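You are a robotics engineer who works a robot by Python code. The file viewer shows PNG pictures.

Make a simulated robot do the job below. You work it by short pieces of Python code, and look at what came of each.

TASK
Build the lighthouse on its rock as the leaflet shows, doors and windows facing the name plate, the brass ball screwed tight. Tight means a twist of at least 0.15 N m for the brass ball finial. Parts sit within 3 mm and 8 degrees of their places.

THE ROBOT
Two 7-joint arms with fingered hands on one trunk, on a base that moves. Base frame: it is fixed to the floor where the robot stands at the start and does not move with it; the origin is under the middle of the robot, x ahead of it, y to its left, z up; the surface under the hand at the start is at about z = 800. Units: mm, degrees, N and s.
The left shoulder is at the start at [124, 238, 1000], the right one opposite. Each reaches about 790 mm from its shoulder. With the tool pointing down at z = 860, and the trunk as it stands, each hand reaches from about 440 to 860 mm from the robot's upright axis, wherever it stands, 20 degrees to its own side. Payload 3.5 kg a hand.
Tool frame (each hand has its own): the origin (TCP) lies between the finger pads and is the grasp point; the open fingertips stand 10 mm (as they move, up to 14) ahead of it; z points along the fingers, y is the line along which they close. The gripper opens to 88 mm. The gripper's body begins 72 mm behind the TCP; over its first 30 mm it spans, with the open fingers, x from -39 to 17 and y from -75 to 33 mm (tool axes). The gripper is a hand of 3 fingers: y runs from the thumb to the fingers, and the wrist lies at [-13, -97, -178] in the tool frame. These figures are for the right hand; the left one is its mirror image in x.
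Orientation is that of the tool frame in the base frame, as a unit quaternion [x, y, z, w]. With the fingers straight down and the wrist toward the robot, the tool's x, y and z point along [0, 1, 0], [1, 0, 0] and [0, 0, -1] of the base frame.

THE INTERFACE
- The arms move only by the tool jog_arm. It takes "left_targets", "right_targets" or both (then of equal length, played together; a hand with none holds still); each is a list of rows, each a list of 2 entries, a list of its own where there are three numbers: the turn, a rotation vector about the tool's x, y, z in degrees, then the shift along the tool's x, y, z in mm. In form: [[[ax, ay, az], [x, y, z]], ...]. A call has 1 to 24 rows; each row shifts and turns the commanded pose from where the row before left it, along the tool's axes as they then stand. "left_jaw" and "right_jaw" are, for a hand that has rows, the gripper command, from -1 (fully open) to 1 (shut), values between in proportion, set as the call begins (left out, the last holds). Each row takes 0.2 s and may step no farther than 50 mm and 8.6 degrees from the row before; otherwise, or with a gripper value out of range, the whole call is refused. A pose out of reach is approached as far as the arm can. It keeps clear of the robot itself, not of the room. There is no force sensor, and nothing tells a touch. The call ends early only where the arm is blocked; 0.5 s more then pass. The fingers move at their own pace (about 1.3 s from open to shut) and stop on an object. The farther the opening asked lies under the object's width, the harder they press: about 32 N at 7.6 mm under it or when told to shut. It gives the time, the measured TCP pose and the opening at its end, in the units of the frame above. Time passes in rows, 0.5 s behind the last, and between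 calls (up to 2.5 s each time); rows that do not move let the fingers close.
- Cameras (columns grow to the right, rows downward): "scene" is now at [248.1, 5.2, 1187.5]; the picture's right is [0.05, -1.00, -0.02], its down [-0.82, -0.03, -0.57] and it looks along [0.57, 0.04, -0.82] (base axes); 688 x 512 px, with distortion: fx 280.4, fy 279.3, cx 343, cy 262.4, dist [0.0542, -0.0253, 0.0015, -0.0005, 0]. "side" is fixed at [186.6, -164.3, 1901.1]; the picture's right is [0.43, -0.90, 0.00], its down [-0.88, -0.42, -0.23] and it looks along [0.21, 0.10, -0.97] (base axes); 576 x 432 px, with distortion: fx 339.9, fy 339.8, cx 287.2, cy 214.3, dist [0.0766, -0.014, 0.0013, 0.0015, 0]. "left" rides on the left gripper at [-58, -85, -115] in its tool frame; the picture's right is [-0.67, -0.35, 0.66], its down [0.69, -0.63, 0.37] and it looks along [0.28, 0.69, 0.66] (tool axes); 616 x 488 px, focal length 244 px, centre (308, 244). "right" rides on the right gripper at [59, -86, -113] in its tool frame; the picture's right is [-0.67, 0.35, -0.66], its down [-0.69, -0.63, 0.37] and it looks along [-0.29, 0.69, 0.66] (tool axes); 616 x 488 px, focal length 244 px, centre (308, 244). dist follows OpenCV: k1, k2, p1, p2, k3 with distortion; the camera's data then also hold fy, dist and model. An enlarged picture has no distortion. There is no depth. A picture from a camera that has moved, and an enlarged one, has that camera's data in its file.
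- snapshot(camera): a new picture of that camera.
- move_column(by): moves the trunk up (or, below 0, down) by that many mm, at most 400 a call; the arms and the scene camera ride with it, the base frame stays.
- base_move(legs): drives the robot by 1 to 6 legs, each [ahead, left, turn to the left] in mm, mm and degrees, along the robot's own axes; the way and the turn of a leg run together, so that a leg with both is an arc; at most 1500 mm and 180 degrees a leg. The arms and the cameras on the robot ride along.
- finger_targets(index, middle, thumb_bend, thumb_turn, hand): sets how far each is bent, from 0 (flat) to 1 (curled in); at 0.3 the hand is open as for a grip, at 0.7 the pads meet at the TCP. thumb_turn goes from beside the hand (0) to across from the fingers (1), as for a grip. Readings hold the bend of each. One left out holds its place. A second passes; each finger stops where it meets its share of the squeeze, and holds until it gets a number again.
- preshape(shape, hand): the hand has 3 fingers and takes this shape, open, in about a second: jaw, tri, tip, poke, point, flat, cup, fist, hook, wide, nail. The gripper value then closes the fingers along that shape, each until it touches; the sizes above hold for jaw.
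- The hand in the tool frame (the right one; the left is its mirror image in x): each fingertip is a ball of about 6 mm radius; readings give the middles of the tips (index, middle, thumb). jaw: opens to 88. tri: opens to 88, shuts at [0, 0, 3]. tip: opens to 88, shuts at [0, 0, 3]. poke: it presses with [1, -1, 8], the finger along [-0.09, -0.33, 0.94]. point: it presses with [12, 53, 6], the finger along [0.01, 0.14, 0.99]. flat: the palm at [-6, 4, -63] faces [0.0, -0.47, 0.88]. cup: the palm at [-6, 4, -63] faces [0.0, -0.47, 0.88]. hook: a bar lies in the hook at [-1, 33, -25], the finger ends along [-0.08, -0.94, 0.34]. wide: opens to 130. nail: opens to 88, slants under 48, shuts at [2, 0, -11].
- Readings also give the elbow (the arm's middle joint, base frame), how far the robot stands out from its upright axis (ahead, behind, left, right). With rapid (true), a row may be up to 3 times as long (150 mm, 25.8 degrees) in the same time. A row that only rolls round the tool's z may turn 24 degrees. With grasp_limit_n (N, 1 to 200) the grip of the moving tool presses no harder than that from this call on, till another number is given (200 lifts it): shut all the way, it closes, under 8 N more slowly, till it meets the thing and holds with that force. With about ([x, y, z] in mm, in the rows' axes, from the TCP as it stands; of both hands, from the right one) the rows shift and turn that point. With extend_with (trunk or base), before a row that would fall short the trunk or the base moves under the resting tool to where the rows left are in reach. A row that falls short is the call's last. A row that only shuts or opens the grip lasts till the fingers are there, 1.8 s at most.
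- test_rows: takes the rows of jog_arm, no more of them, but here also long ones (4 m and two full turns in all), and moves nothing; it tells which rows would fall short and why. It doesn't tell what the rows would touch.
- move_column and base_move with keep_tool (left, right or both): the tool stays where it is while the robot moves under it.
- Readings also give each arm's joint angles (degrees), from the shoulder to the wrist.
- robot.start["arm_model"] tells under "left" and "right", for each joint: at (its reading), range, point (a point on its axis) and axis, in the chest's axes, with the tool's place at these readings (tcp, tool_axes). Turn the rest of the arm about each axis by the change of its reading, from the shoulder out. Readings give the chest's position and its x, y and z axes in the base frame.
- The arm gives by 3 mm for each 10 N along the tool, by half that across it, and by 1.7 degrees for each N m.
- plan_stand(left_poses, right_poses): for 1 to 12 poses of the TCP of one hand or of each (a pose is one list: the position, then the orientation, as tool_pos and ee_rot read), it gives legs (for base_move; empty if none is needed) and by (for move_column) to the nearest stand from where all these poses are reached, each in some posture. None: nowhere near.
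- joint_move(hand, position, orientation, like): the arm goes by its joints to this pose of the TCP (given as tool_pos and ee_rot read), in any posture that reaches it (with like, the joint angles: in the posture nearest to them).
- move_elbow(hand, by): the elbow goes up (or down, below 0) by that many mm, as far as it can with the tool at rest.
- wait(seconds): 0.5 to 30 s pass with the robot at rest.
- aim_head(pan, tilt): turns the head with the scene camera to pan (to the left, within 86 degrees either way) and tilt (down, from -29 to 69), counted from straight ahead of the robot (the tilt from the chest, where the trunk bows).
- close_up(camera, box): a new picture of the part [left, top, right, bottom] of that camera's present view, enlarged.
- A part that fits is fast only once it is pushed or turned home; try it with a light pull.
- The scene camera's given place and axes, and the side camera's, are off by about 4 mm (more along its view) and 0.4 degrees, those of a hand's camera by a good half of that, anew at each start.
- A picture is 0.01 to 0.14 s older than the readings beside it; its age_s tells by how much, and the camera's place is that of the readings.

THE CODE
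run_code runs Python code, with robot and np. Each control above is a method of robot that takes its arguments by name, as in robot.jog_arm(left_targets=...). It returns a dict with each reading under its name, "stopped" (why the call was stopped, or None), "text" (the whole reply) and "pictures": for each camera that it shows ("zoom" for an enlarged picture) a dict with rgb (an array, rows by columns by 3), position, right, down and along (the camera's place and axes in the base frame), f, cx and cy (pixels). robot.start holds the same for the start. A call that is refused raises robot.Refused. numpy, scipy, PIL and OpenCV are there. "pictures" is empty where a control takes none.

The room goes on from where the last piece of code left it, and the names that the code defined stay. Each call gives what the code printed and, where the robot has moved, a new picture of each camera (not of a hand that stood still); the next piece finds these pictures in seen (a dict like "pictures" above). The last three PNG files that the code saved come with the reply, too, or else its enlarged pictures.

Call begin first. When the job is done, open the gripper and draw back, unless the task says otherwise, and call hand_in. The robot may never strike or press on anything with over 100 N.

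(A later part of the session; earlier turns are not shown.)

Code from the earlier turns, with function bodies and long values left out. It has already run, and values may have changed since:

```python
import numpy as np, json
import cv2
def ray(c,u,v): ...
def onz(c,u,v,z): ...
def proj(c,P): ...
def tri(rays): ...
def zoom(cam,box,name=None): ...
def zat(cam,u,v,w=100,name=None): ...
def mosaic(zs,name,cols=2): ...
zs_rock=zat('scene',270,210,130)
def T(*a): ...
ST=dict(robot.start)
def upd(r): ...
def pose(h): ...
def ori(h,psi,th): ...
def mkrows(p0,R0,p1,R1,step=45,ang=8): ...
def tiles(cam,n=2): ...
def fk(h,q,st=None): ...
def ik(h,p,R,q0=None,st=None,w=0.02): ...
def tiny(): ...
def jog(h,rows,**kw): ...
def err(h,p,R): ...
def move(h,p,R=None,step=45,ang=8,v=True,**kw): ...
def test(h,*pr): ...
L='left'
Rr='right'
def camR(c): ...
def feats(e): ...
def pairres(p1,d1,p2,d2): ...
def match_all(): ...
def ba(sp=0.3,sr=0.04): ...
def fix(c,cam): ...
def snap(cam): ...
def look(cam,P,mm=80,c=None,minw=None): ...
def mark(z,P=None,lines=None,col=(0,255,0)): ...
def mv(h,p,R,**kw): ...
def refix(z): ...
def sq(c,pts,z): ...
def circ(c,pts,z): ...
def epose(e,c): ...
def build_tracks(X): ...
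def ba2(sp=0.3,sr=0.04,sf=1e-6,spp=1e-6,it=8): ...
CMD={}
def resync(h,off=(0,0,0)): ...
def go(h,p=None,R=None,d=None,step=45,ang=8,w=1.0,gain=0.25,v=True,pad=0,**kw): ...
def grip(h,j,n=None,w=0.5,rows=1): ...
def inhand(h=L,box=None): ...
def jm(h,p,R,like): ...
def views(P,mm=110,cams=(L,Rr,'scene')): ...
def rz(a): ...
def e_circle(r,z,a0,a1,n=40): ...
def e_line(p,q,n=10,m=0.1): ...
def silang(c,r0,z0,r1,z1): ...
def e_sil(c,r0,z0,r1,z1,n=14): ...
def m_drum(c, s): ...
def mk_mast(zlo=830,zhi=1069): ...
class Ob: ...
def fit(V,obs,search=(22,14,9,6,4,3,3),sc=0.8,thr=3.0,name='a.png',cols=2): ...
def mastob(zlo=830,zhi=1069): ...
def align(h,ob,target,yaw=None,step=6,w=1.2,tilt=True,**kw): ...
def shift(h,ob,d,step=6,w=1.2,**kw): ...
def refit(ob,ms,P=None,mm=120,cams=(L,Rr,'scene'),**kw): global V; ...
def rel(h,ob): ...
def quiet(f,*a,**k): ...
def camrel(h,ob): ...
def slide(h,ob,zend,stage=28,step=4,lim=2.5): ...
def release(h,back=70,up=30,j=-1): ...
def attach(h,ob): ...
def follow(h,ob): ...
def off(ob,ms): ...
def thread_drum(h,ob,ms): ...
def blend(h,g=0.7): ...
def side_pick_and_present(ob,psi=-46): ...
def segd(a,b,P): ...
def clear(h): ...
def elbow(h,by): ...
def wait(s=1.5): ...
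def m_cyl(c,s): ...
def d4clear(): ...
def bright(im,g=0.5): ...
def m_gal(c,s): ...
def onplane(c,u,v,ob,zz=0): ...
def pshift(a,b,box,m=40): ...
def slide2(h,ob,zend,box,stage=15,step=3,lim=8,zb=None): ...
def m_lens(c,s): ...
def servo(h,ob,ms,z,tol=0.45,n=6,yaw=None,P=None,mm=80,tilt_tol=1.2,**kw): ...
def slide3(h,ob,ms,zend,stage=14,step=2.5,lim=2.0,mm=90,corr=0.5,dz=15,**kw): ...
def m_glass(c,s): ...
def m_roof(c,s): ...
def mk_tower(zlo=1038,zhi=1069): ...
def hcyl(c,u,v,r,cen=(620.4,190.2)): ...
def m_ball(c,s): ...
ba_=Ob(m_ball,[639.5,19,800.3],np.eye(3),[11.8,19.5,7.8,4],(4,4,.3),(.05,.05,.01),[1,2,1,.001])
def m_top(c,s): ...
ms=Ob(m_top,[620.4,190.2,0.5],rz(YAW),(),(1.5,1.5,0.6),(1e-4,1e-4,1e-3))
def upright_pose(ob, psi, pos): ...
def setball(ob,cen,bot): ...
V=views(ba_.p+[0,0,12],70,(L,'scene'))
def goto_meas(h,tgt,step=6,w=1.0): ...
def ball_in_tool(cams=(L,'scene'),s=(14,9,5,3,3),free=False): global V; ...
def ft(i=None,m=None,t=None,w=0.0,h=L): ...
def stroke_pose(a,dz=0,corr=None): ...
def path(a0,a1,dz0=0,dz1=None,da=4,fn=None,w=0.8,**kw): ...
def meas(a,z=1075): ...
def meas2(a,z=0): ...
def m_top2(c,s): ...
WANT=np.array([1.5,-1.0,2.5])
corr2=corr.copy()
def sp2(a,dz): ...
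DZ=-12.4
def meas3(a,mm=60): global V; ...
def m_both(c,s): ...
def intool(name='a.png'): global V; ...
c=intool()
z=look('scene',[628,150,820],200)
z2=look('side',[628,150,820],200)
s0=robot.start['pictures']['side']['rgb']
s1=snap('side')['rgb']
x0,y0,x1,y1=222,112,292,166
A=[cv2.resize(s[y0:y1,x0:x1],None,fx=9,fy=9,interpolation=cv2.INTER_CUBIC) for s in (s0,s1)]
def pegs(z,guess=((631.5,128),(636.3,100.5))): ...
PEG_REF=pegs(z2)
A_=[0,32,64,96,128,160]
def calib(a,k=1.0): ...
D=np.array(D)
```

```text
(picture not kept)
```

```python
corr2[:,3]=0.5*corr2[:,3]+0.5*corr2[:,3].mean()
def rockpose():
    z=look('side',[628,150,820],200);P=pegs(z,guess=[tuple(q[:2]) for q in PEG_LAST[0]]);PEG_LAST[0]=P
    d=P[0]-P[1];d0=PEG_REF[0]-PEG_REF[1]
    print('   rock shift',(P-PEG_REF).mean(0)[:2].round(1),'turn %.1f'%(np.degrees(np.arctan2(d[1],d[0])-np.arctan2(d0[1],d0[0]))))
PEG_LAST=[PEG_REF.copy()]
def stroke(a_from,n=8,a0=0,a1=155,da=5,press=0.2):
    global DZ
    path(a_from,a0-4,DZ,fn=sp2,da=8,w=0);path(a0-4,a0,DZ,fn=sp2)
    d=calib(a0);corr2[:,1:3]-=0.6*d[:2]
    path(a0,a0,DZ,fn=sp2,w=0.2)
    grip(L,1,n,w=0.4);z1=inhand(L)
    path(a0,a1,DZ,DZ-press-0.4,fn=sp2,da=da,w=0.5);DZ-=0.4;z2=inhand(L);print('   end',ST['left_gripper_width'],ST['left_fingertips'])
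    quiet(grip,L,0.15,w=0.5);calib(a1);rockpose();return z1,z2
Z=stroke(160);mosaic(list(Z)+V[1:],'a.png');tiny()
```

```text
a 0 in tool [-0.1  1.3  3.2] d [ 2.4  1.4 -0.7] ball [  -0.31   -0.57 1062.89] ms [621.1 192.6   0.8]
grip 15.7 [[-5.0, 13.6, 2.8], [8.6, 11.0, 2.5], [-0.1, -16.0, 2.8]] [621.9, 191.4, 1083.6]
   end 14.8 [[-5.8, 11.6, 3.1], [8.9, 10.5, 2.9], [-0.8, -15.7, 3.2]]
a 155 in tool [ 0.8 -2.2  1.5] d [-0.7  1.2  1. ] ball [  -0.3    -0.52 1062.44] ms [621.8 194.6   1. ]
   rock shift [-0.1  2.6] turn -1.0
at 966 s; pictures: scene, left, side, a.png, t.png
```

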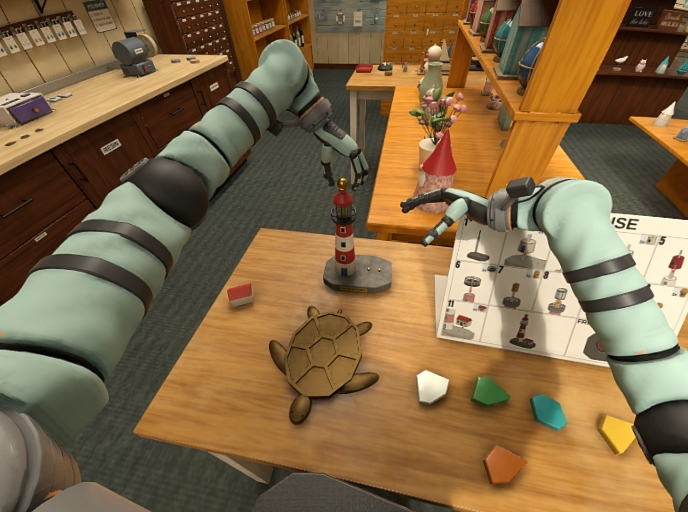

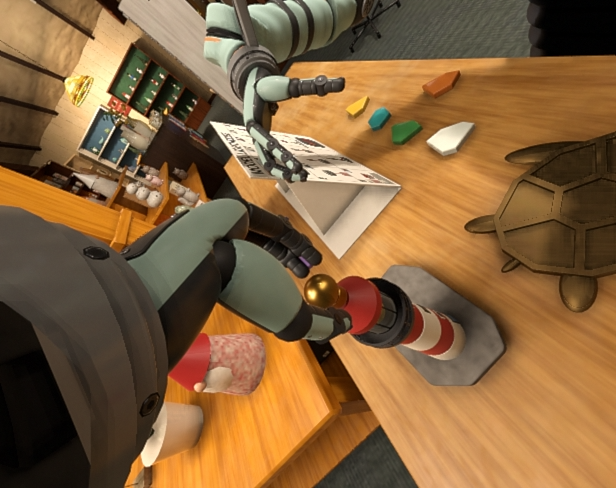

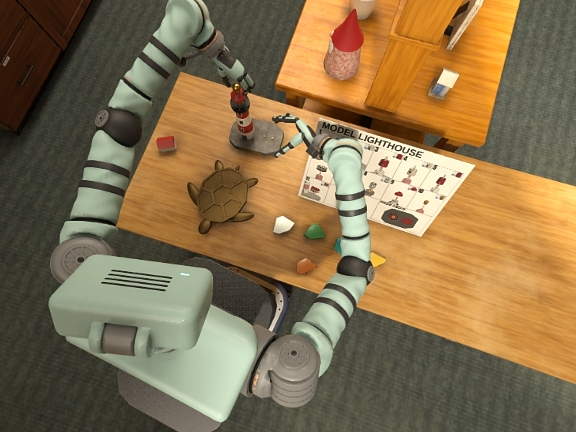

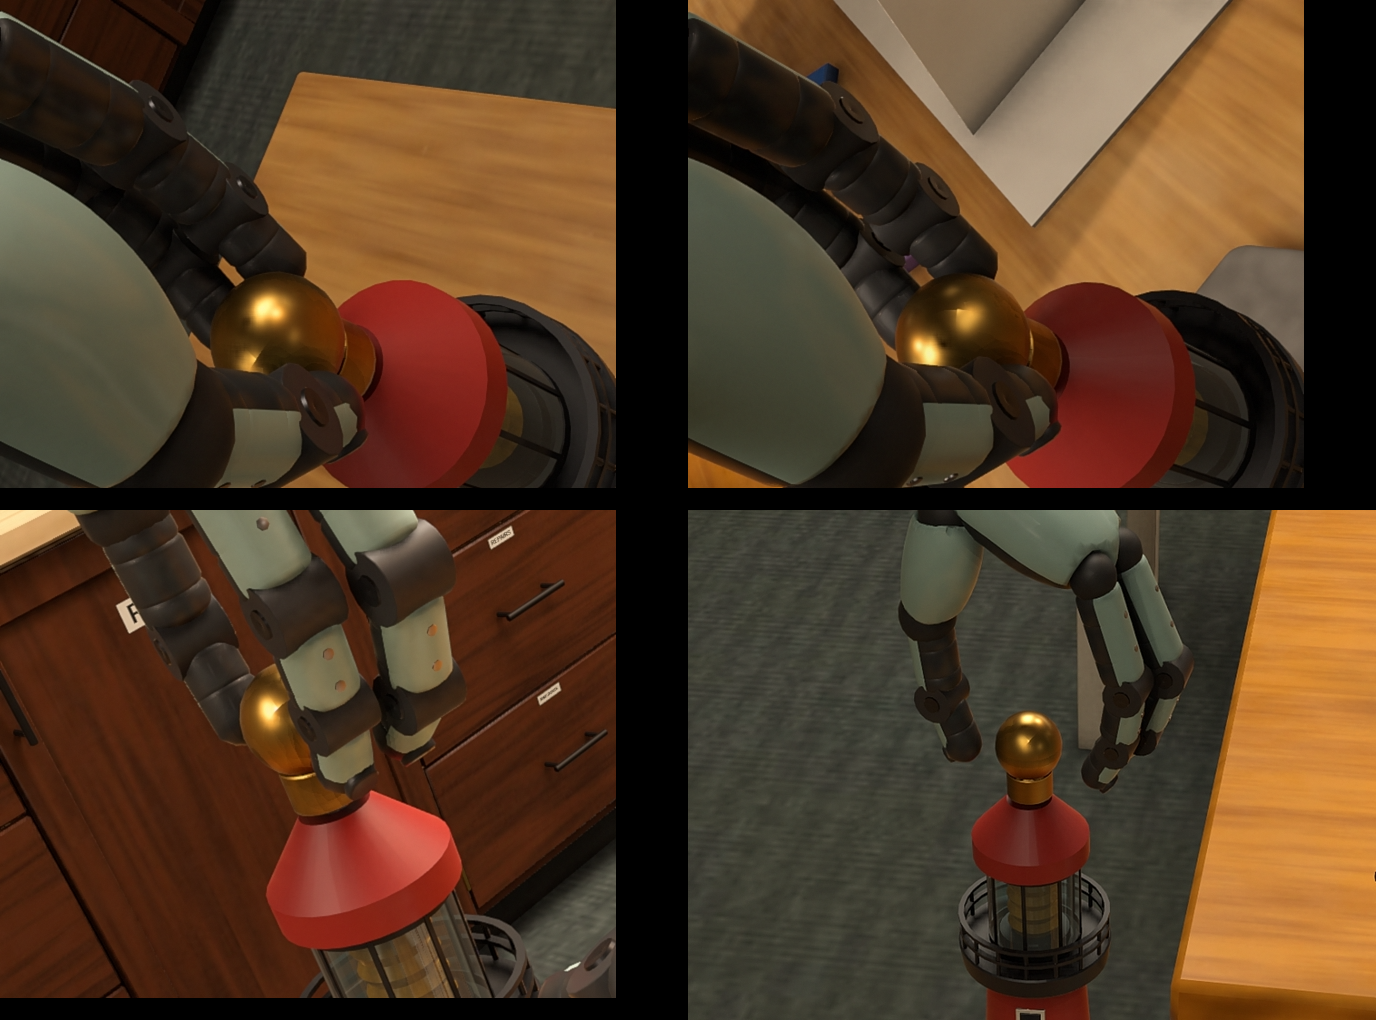

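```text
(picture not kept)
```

```python
corr2[1:,1:3]+=np.array([1.44,0.84])
MS_CAL=np.array([621.1,192.5]);OFFS=np.zeros(2)
def sp3(a,dz):
    p,R=sp2(a,dz);return p+[*OFFS,0],R
def stroke(a_from,n=8,a0=0,a1=155,da=5,press=0.2,k=0.6):
    global DZ,OFFS
    OFFS=k*(ms.p[:2]-MS_CAL)
    path(a_from,a0-4,DZ,fn=sp3,da=8,w=0);path(a0-4,a0,DZ,fn=sp3)
    d=calib(a0)
    grip(L,1,n,w=0.4);z1=inhand(L)
    path(a0,a1,DZ,DZ-press-0.4,fn=sp3,da=da,w=0.5);DZ-=0.4;z2=inhand(L);print('   end',ST['left_gripper_width'],ST['left_fingertips'])
    quiet(grip,L,0.15,w=0.5);calib(a1);rockpose();return z1,z2
for i in range(2): Z=stroke(155)
mosaic(list(Z)+V[1:],'a.png');tiny()
```

```text
a 0 in tool [1.4 1.5 1.6] d [1.1 2.2 0.9] ball [  -0.3    -0.47 1062.47] ms [621.9 195.    1. ]
grip 16.9 [[-5.7, 14.3, 3.3], [10.1, 11.3, 3.0], [0.7, -15.5, 2.5]] [621.9, 192.6, 1081.9]
   end 16.2 [[-5.3, 13.6, 3.4], [10.0, 12.2, 3.0], [-0.9, -14.6, 2.3]]
a 155 in tool [ 3.1 -3.4  1.7] d [1.6 2.4 0.8] ball [  -0.45   -0.65 1062.14] ms [622.1 195.9   1. ]
   rock shift [-0.2  3.5] turn -1.1
a 0 in tool [ 1.3 -0.9  2. ] d [ 0.2 -0.   0.5] ball [  -0.35   -0.4  1062.04] ms [622.1 195.9   1. ]
grip 14.6 [[-4.8, 12.8, 3.1], [9.3, 10.7, 4.7], [-0.1, -15.7, 2.4]] [622.5, 195.6, 1082.8]
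   end 13.8 [[-5.1, 11.2, 2.6], [8.7, 9.6, 3.1], [-1.1, -15.9, 3.2]]
a 155 in tool [ 1.7 -3.7  0.6] d [0.2 2.7 1.9] ball [  -0.44   -0.57 1061.74] ms [621.3 197.2   0.9]
   rock shift [-0.4  4.9] turn -0.3
at 1003 s; pictures: scene, side, a.png, t.png
```

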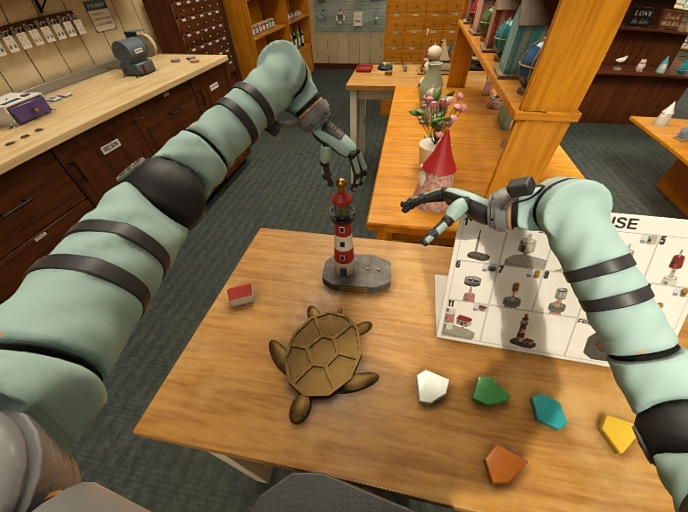

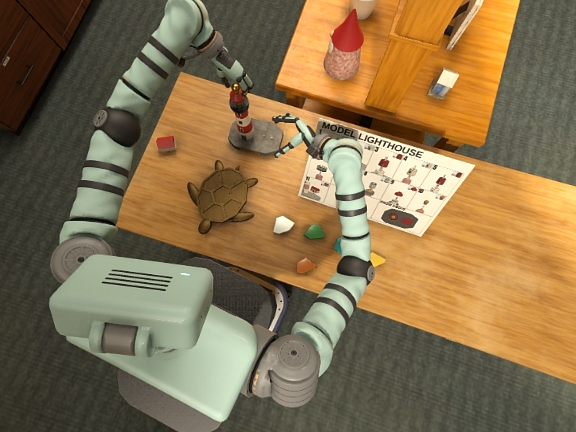

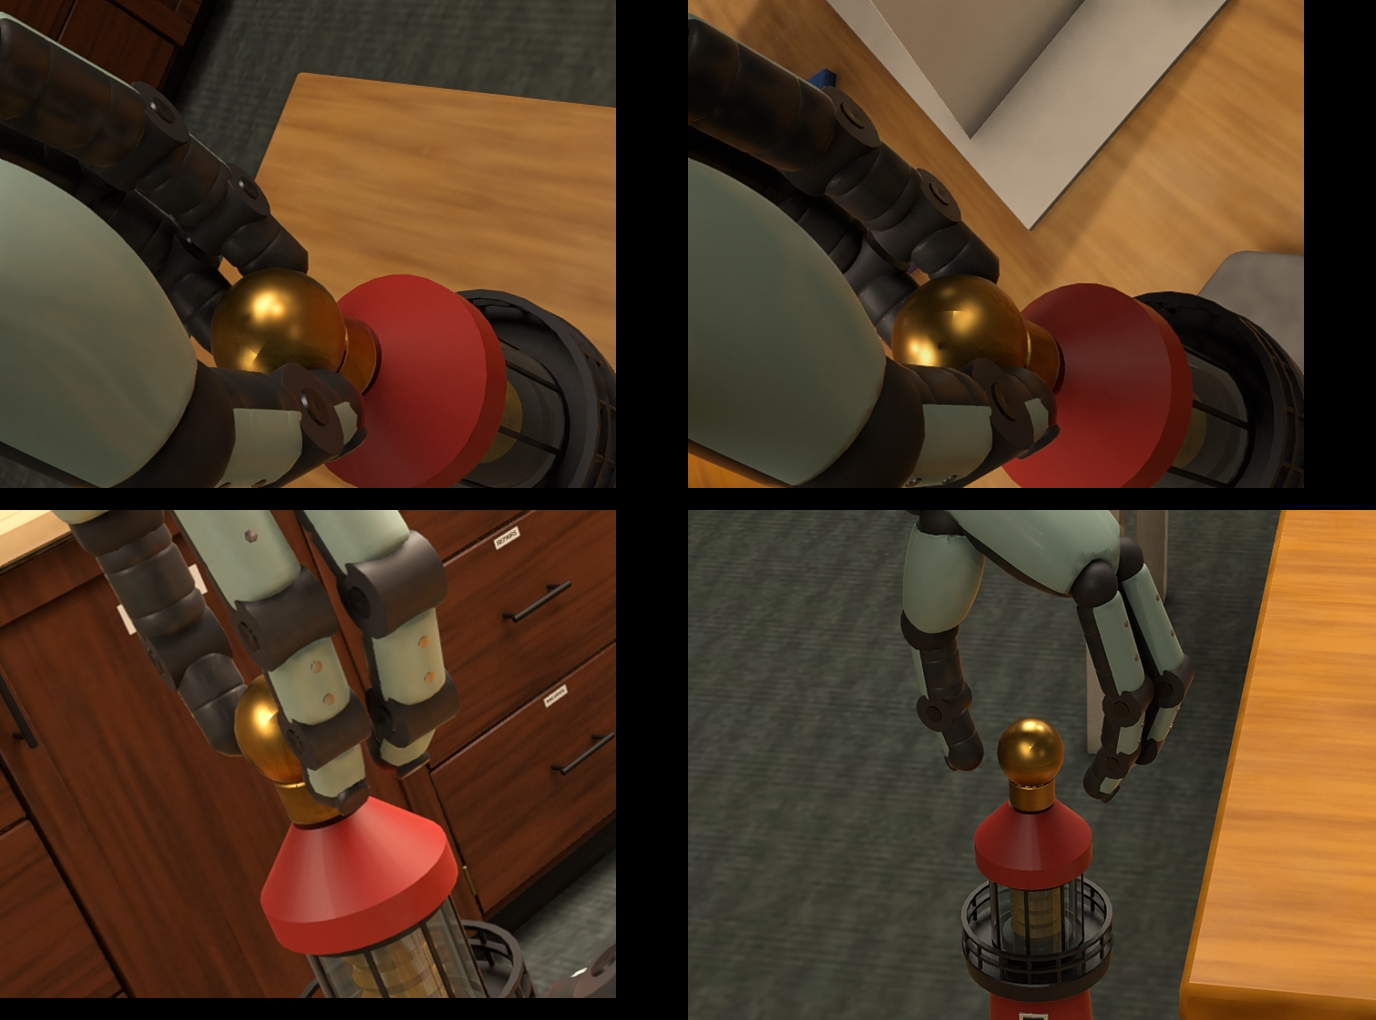

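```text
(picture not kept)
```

```python
for i in range(2): Z=stroke(155,k=0.7)
mosaic(list(Z)+V[1:],'a.png');tiny()
```

```text
a 0 in tool [ 1.8 -0.9 -0.5] d [-0.2  0.3  3. ] ball [  -0.3    -0.45 1061.62] ms [621.1 197.3   0.9]
grip 14.5 [[-5.1, 12.7, 2.4], [9.9, 11.5, 3.5], [-0.3, -14.9, 3.3]] [620.0, 196.2, 1081.9]
   end 13.8 [[-6.9, 12.5, 3.5], [9.2, 11.2, 3.2], [-1.4, -15.2, 3.5]]
a 155 in tool [ 0.8 -4.7  1.1] d [-0.7  3.7  1.4] ball [  -0.44   -0.55 1061.26] ms [620.3 198.8   0.9]
   rock shift [-1.   6.7] turn 0.1
a 0 in tool [0.8 0.4 0.7] d [1.2 1.  1.8] ball [  -0.35   -0.36 1061.25] ms [620.2 199.    0.9]
grip 15.0 [[-4.9, 11.6, 4.3], [9.2, 12.4, 3.3], [-0.3, -16.4, 1.5]] [621.1, 197.1, 1081.4]
   end 15.1 [[-4.3, 11.0, 3.1], [9.1, 11.6, 3.0], [-0.3, -16.4, 1.5]]
a 155 in tool [ 2.2 -6.4  0.4] d [0.7 5.4 2.1] ball [  -0.17   -0.04 1060.11] ms [620.4 199.4   0.9]
   rock shift [-1.  7.] turn -0.4
at 1040 s; pictures: scene, side, a.png, t.png
```

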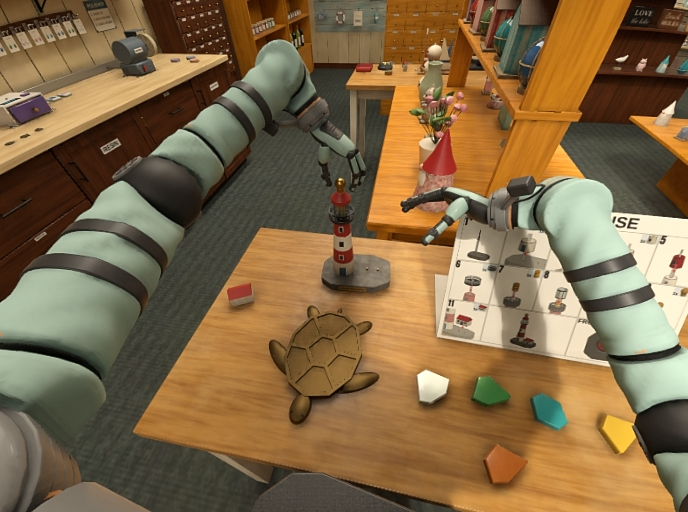

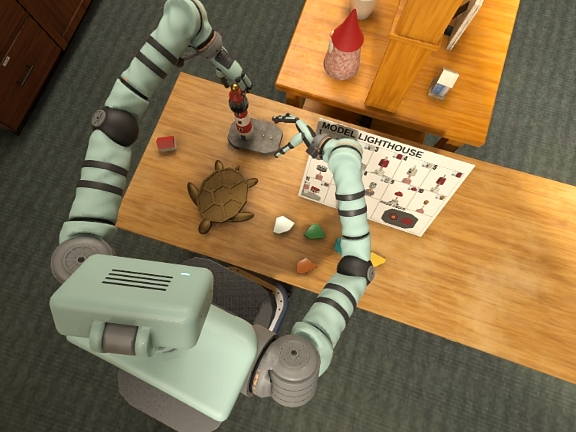

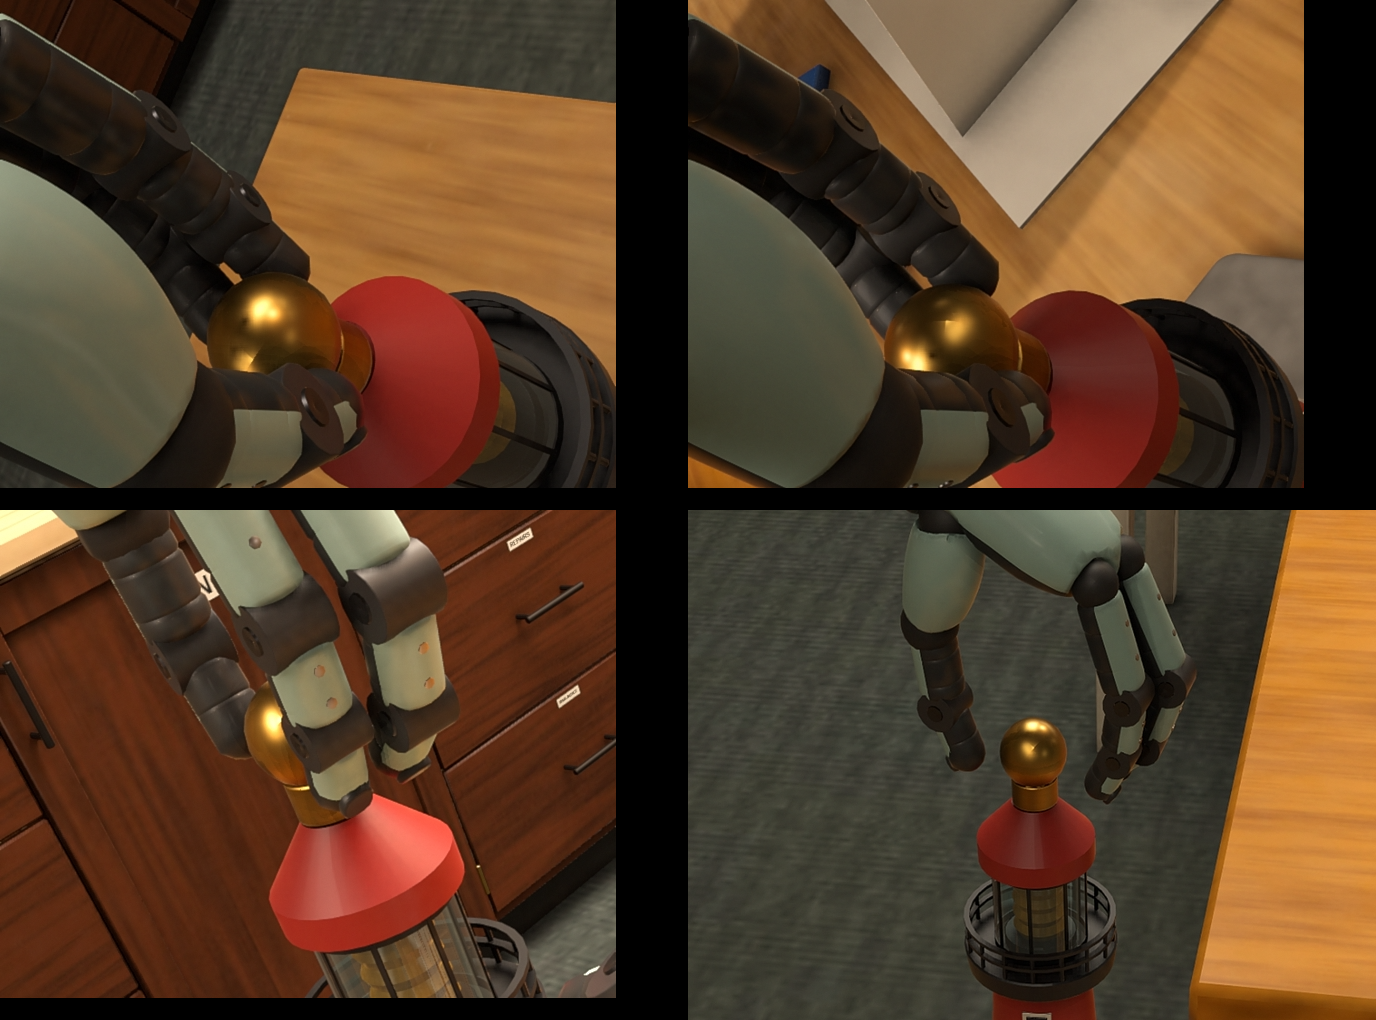

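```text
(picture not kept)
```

```python
OFFS=1.0*(ms.p[:2]-MS_CAL)
path(155,90,DZ,fn=sp3,da=8,w=1.0)
Z=[look(c,[*ms.p[:2],1070],30) for c in (Rr,L,'scene')]
mosaic(Z,'a.png');tiny()
print(pose(Rr),ST['right_joint angles'],ST['right_elbow'],PEG_LAST)
```

```text
(array([ 543.1,   35.8, 1074.8]), array([[-0.22,  0.88, -0.41],
       [ 0.41,  0.47,  0.78],
       [ 0.88,  0.  , -0.47]])) [58.2, 23.3, -20.9, 83.6, 105.7, -75.8, 55.9] [318.7, -296.1, 1024.0] [array([[628.82, 139.66, 833.  ],
       [633.69, 112.06, 833.  ]])]
at 1043 s; pictures: scene, left, side, a.png, t.png
```

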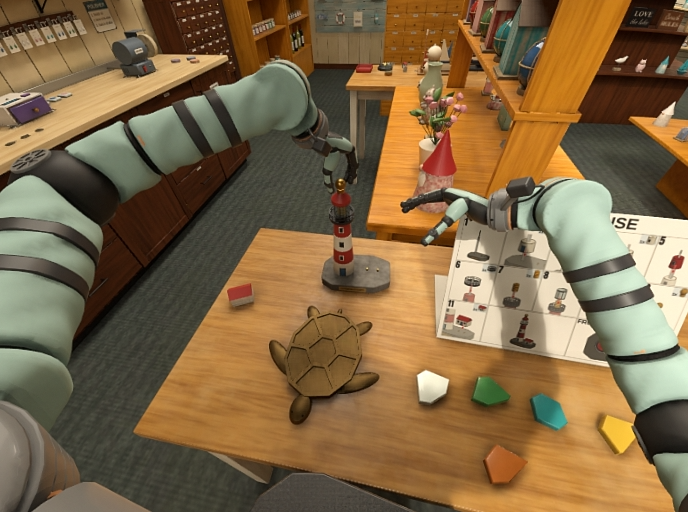

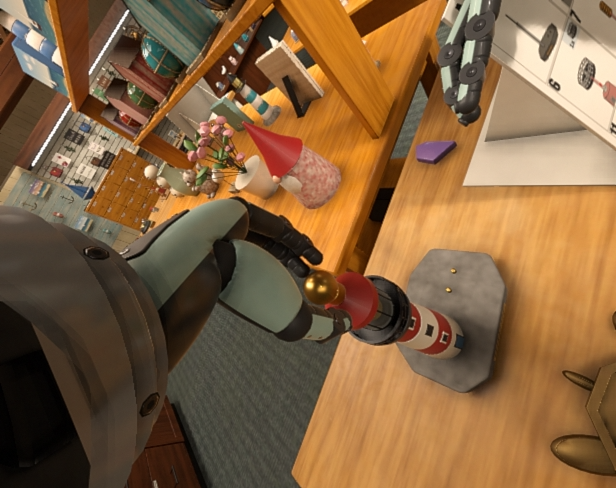

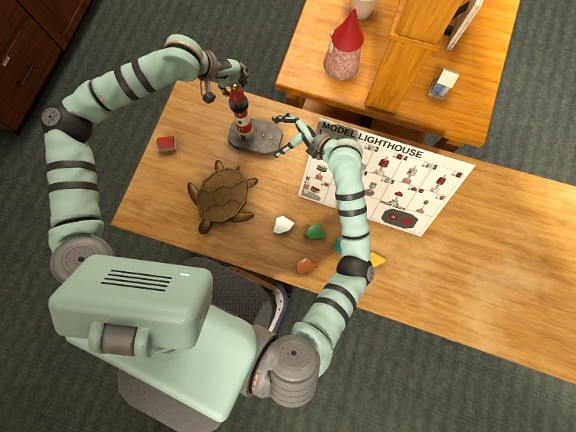

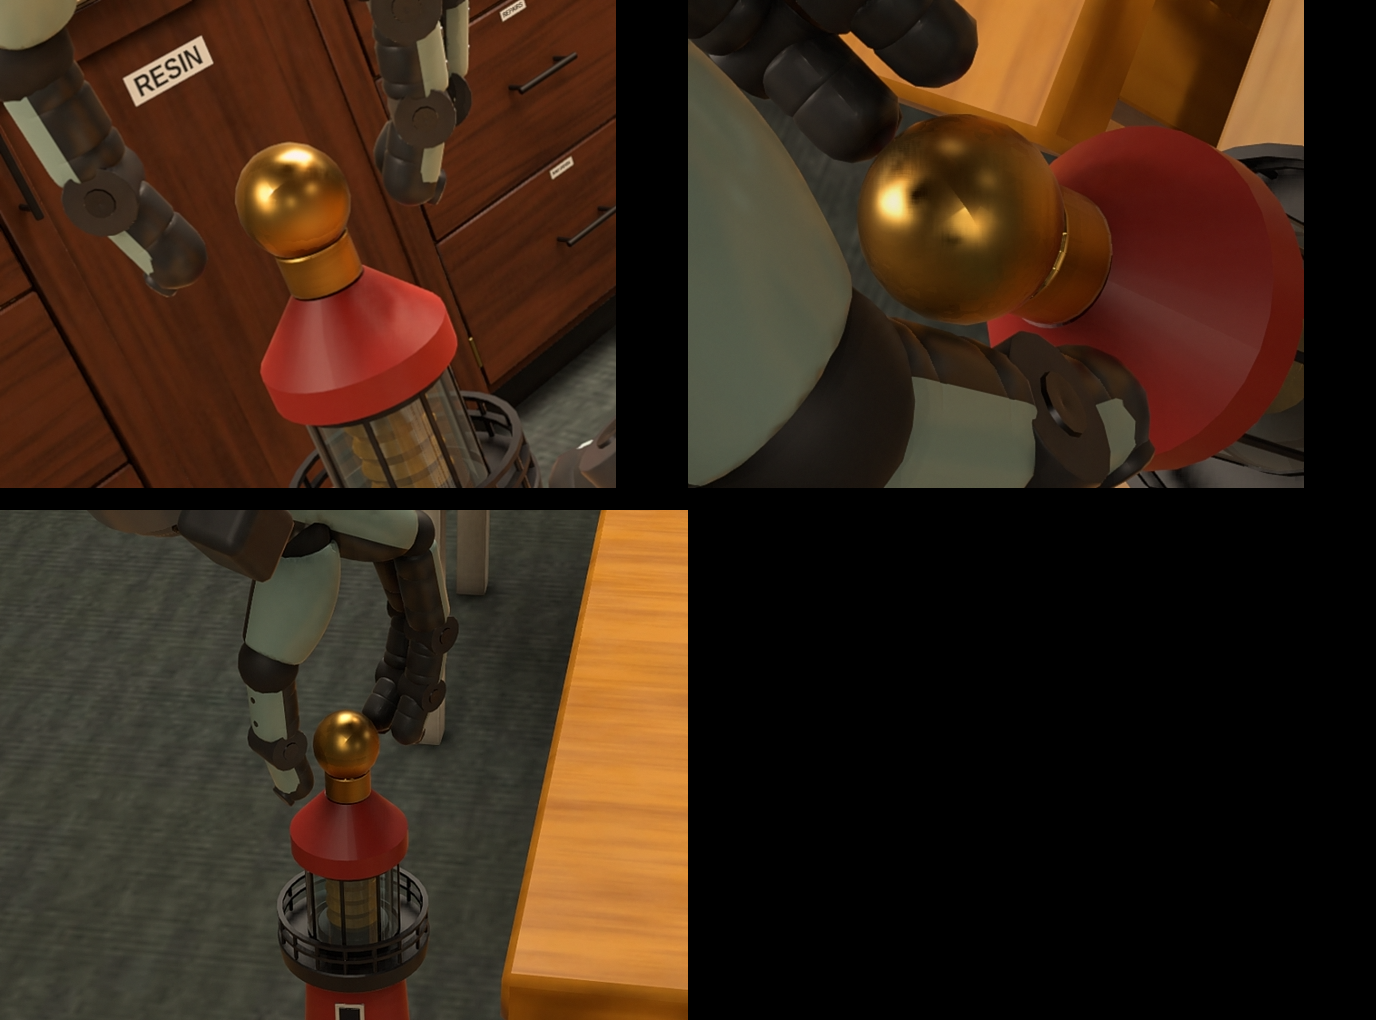

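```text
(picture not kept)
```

```python
z=look('scene',[628,150,820],200);mosaic([z],'a.png',1);tiny()
print(pegs(z,guess=((630.5,137),(635.5,110))))
for th in (80,70):
  for ps in (100,85):
    print(th,ps);test(Rr,([570,70,1030],ori(Rr,105,55)),([600,90,940],ori(Rr,ps,th)),([638,92,828],ori(Rr,ps,th)))
```

```text
[[630.48 137.05 833.  ]
 [635.54 109.61 833.  ]]
80 100
every row is in reach
right fingertips at the last pose, as now bent (base frame): [[686.0, 105.0, 827.0], [690.0, 91.0, 822.0], [590.0, 82.0, 827.0]]
80 85
every row is in reach
right fingertips at the last pose, as now bent (base frame): [[688.0, 92.0, 827.0], [688.0, 77.0, 822.0], [589.0, 95.0, 827.0]]
70 100
every row is in reach
right fingertips at the last pose, as now bent (base frame): [[686.0, 105.0, 828.0], [689.0, 92.0, 821.0], [590.0, 82.0, 827.0]]
70 85
every row is in reach
right fingertips at the last pose, as now bent (base frame): [[688.0, 92.0, 828.0], [688.0, 78.0, 821.0], [589.0, 95.0, 827.0]]
at 1043 s; pictures: scene, side, a.png, t.png
```

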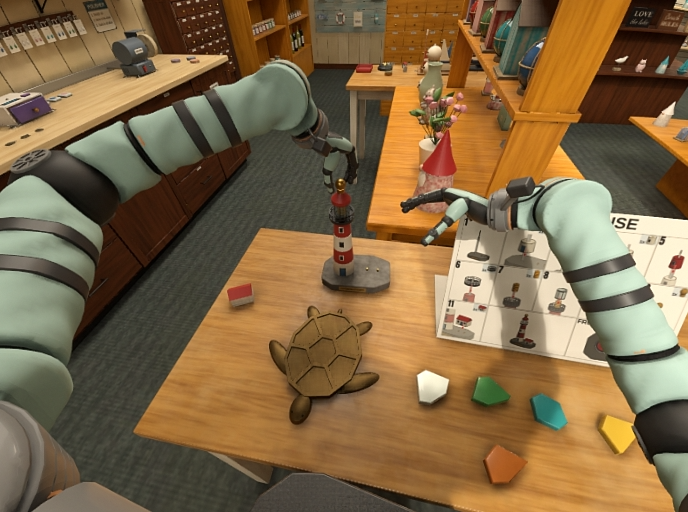

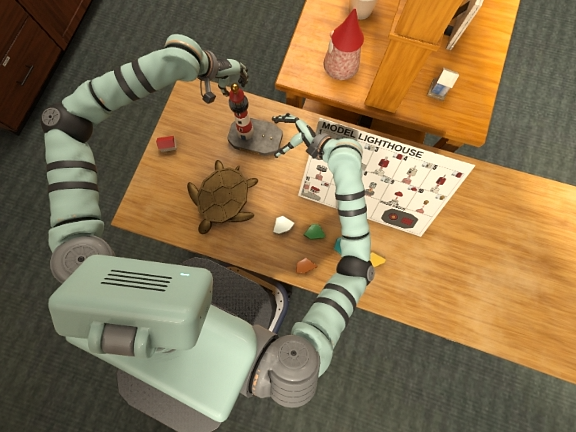

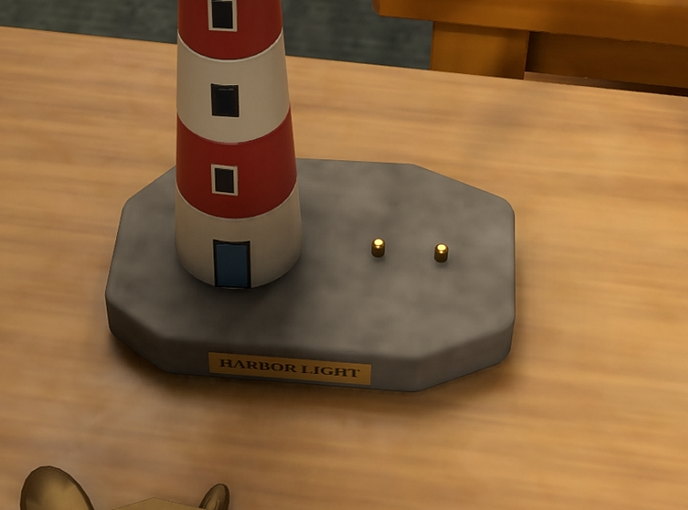

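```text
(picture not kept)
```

```python
for uv in [(413,166),(511,202),(513,318),(418,357),(170,338),(108,287),(124,208)]: print(onz(z,*uv,824.5))
go(Rr,[570,70,1030],ori(Rr,105,55),step=25,w=0.2,right_jaw=-0.2);clear(Rr)
go(Rr,[605,95,940],ori(Rr,100,78),step=25,w=0.2);clear(Rr)
go(Rr,[636,108,875],ori(Rr,100,85),step=20,w=1.0);clear(Rr)
print(ST['right_fingertips'])
Z=[look(c,[636,108,835],200) for c in (Rr,'scene',L,'side')];mosaic(Z,'a.png');tiny()
```

```text
[690.34 135.9  824.5 ]
[680.36  87.07 824.5 ]
[612.15  71.94 824.5 ]
[579.29 105.84 824.5 ]
[558.34 210.13 824.5 ]
[577.77 246.38 824.5 ]
[625.28 256.95 824.5 ]
right at [569.6, 70.9, 1028.9] err [-0.4  0.9 -1.1] [-0.2  0.1  0.2] q [ 67.  22. -36.  86.  76. -79.  76.] elb [ 341. -274. 1060.] w 53.1
  to mast: forearm 288 hand 170 cam 214 leaflet corner 122 wrist [ 506.  -63. 1168.]
right at [605.5, 94.4, 940.1] err [ 0.5 -0.6  0.1] [ 0.1 -0.3  0.3] q [ 74.  11. -48.  66.  59. -81.  77.] elb [ 345. -204. 1073.] w 53.1
  to mast: forearm 193 hand 117 cam 132 leaflet corner 135 wrist [ 518.   28. 1111.]
right at [636.7, 108.6, 875.8] err [0.7 0.6 0.8] [-0.  -0.   0.2] q [ 80.  -2. -52.  36.  53. -65.  65.] elb [ 334. -128. 1086.] w 53.1
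  to mast: forearm 147 hand 90 cam 92 leaflet corner 145 wrist [ 546.   64. 1052.]
[[5.2, 31.8, 2.5], [-9.0, 32.6, 3.9], [0.1, -33.5, 3.3]]
at 1050 s; pictures: scene, right, side, a.png, t.png
```

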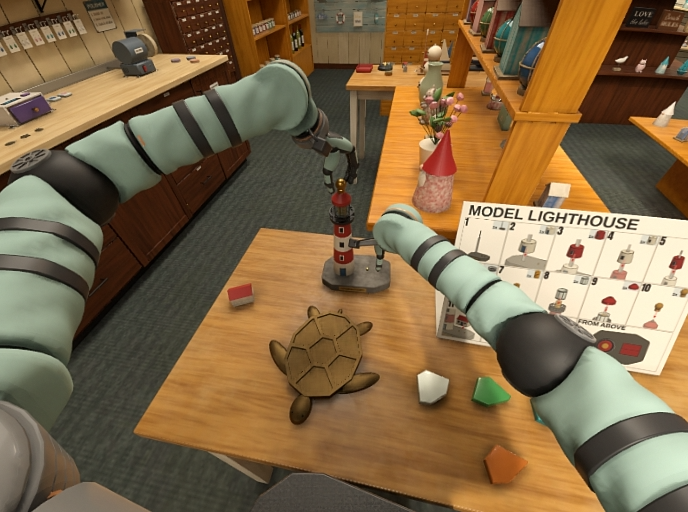

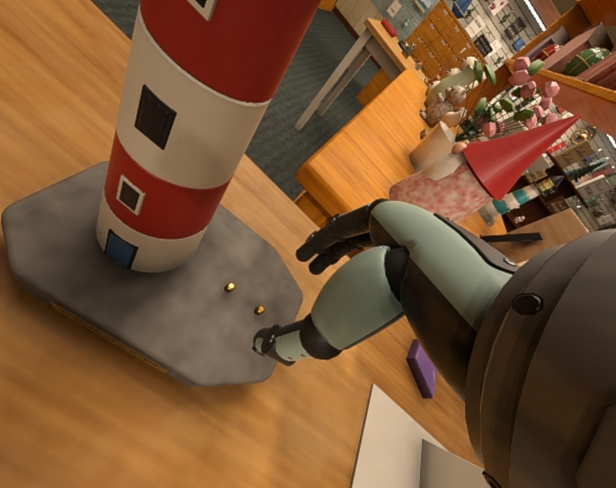

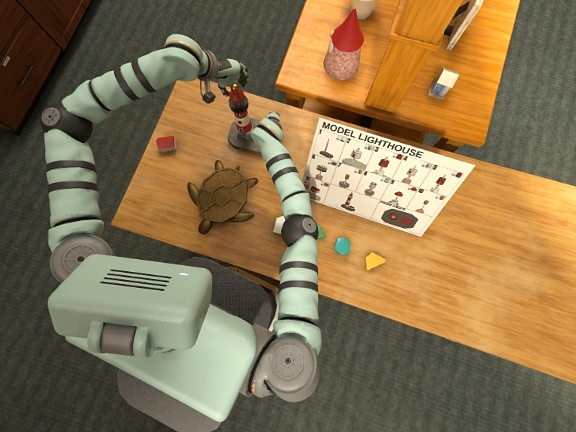

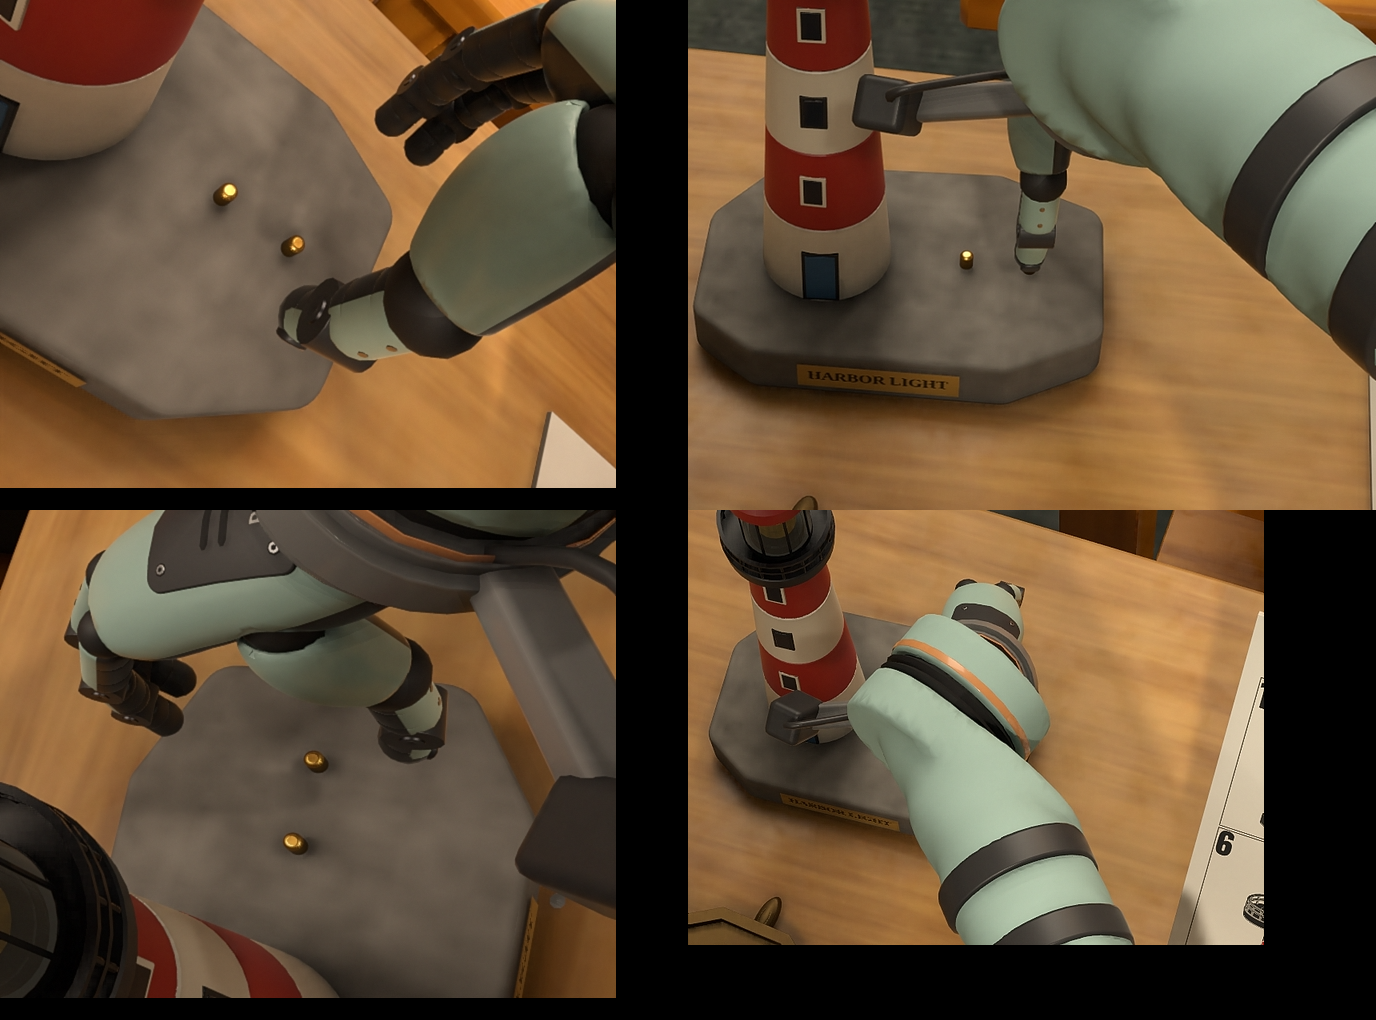

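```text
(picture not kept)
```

```python
go(Rr,[630,104,845],ori(Rr,100,82),step=10,w=0.8,gain=0);clear(Rr)
for dz in (-5,-3,-2,-2,-2):
    go(Rr,d=[0,0,dz],step=2,w=0.6,gain=0);print(ST['right_fingertips'])
Z=[look(c,[630,104,835],150) for c in (Rr,'scene',L)];mosaic(Z,'a.png');tiny()
```

```text
right at [629.8, 104.0, 844.4] err [-0.2  0.  -0.6] [0.1 0.1 0. ] q [ 75.  -0. -53.  38.  51. -61.  65.] elb [ 329. -145. 1063.] w 53.1
  to mast: forearm 162 hand 99 cam 102 leaflet corner 145 wrist [ 541.   50. 1019.]
right at [630.8, 104.2, 839.1] err [ 0.8  0.2 -0.9] [0.1 0.1 0. ] q [ 75.  -1. -53.  36.  50. -60.  64.] elb [ 328. -143. 1063.] w 53.1
[[5.2, 31.8, 2.5], [-9.0, 32.6, 3.9], [0.1, -33.5, 3.3]]
right at [629.6, 105.1, 837.9] err [-0.4  1.1  0.9] [0.1 0.  0.2] q [ 75.  -1. -53.  36.  50. -59.  63.] elb [ 328. -140. 1060.] w 52.9
[[5.2, 31.8, 2.5], [-9.6, 32.3, 3.1], [0.1, -33.5, 3.3]]
right at [630.9, 105.3, 838.2] err [0.9 1.3 3.2] [ 0.  -0.4 -0. ] q [ 75.  -2. -53.  35.  50. -58.  64.] elb [ 324. -139. 1067.] w 53.1
[[5.2, 31.8, 2.5], [-8.8, 31.3, 3.5], [0.1, -33.5, 3.3]]
right at [631.1, 105.0, 837.8] err [1.1 1.  4.8] [-0.1 -0.6  0. ] q [ 75.  -2. -54.  35.  50. -58.  64.] elb [ 324. -139. 1067.] w 53.1
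[[5.2, 31.8, 2.5], [-8.8, 31.3, 3.5], [0.1, -33.5, 3.3]]
right at [629.9, 104.5, 835.8] err [-0.1  0.5  4.8] [-0.1 -0.9 -0.1] q [ 77.  -1. -58.  35.  52. -57.  65.] elb [ 327. -138. 1069.] w 53.1
[[5.2, 31.8, 2.5], [-8.8, 31.3, 3.5], [0.1, -33.5, 3.3]]
at 1059 s; pictures: scene, right, side, a.png, t.png
```

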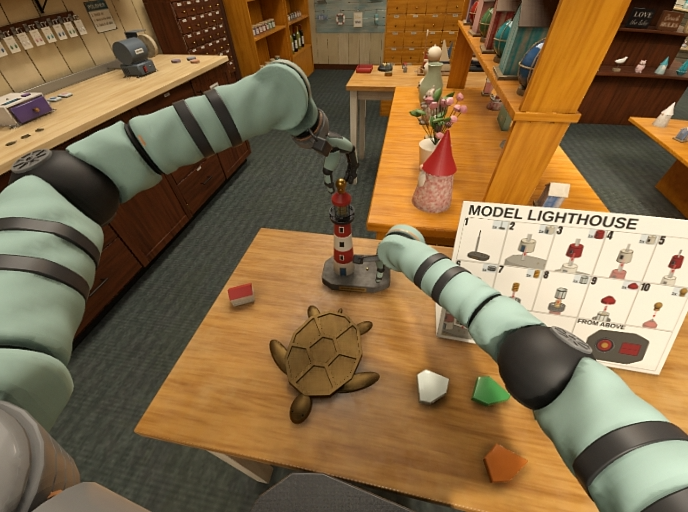

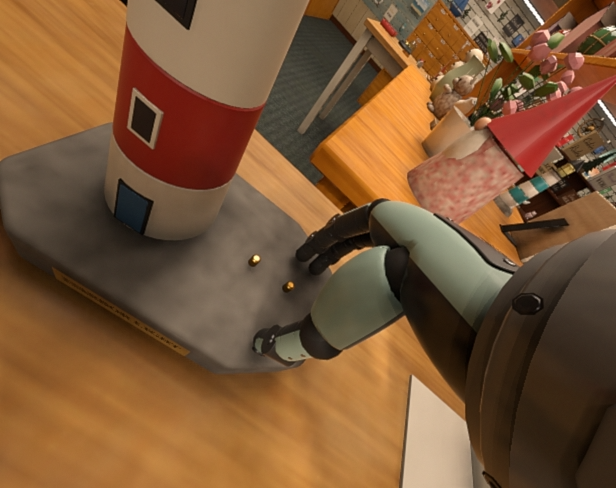

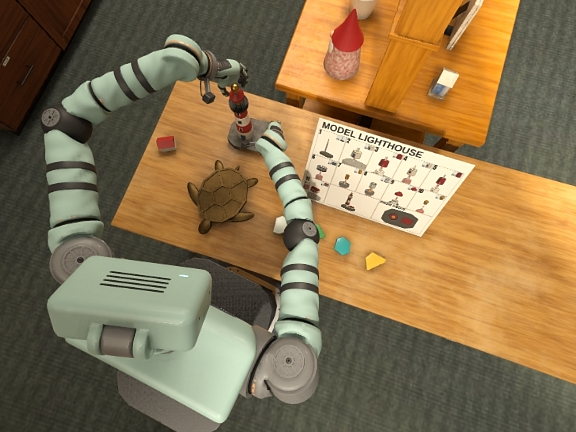

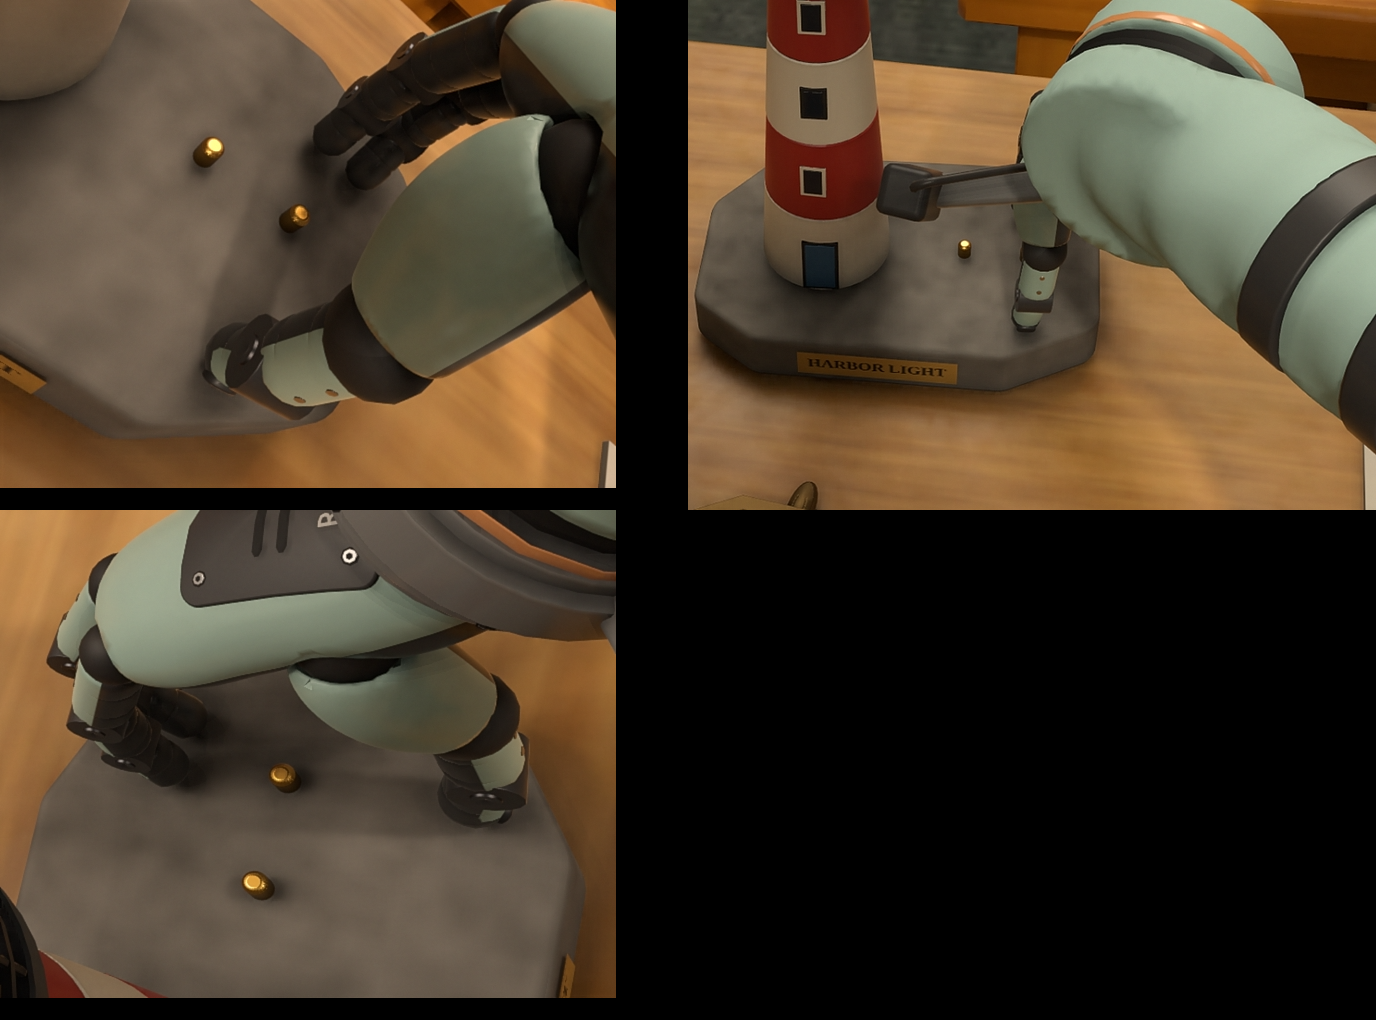

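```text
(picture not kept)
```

```python
def m_pair(c,s): return m_both(c,s)
def intool(name='a.png'):
    global V,bb
    V=views([*ms.p[:2],1072],60,(L,'scene'))
    bb=Ob(m_both,ms.p,np.eye(3),ba_.p-ms.p,sp=(2,2,0.7),sr=(.01,.01,.01),ss=(0.4,0.4,0.4))
    quiet(fit,V[:1],[bb],search=(30,22,14,9,6,3,3),thr=2,sc=0.01,name=name)
    p,R=pose(L);c=R.T@(bb.p+bb.shape+[0,0,17.9]-p);return c
ba_.p=ms.p+[-0.3,-0.4,1060.8]
def calib(a,name=None):
    c=intool(name);R=CMD[L][1];d=R@(c-WANT)
    print('a',a,'in tool',c.round(1),'d',d.round(1),'ball',bb.shape.round(2));return d
def rockcheck():
    z=look(Rr,[633,123,833],90);P=pegs(z,guess=[tuple(q[:2]) for q in PG[0]]);PG[0]=P;d=P[0]-P[1]
    print('   pegs',P[:,:2].round(1).tolist(),'yaw %.1f'%(np.degrees(np.arctan2(d[1],d[0]))-90))
PG=[np.array([[630.5,137,833],[635.5,109.6,833]])];rockcheck()
DZ+=1.0
path(90,-4,DZ,fn=sp3,da=8,w=0);path(-4,0,DZ,fn=sp3);d=calib(0,'a.png');tiny()
```

```text
pegs [[631.8, 137.6], [636.4, 111.4]] yaw 10.0
a 0 in tool [-0.3 -1.   2.5] d [ 1.6 -0.7  0. ] ball [  -0.42   -0.25 1061.14]
at 1064 s; pictures: scene, left, side, a.png, t.png
```

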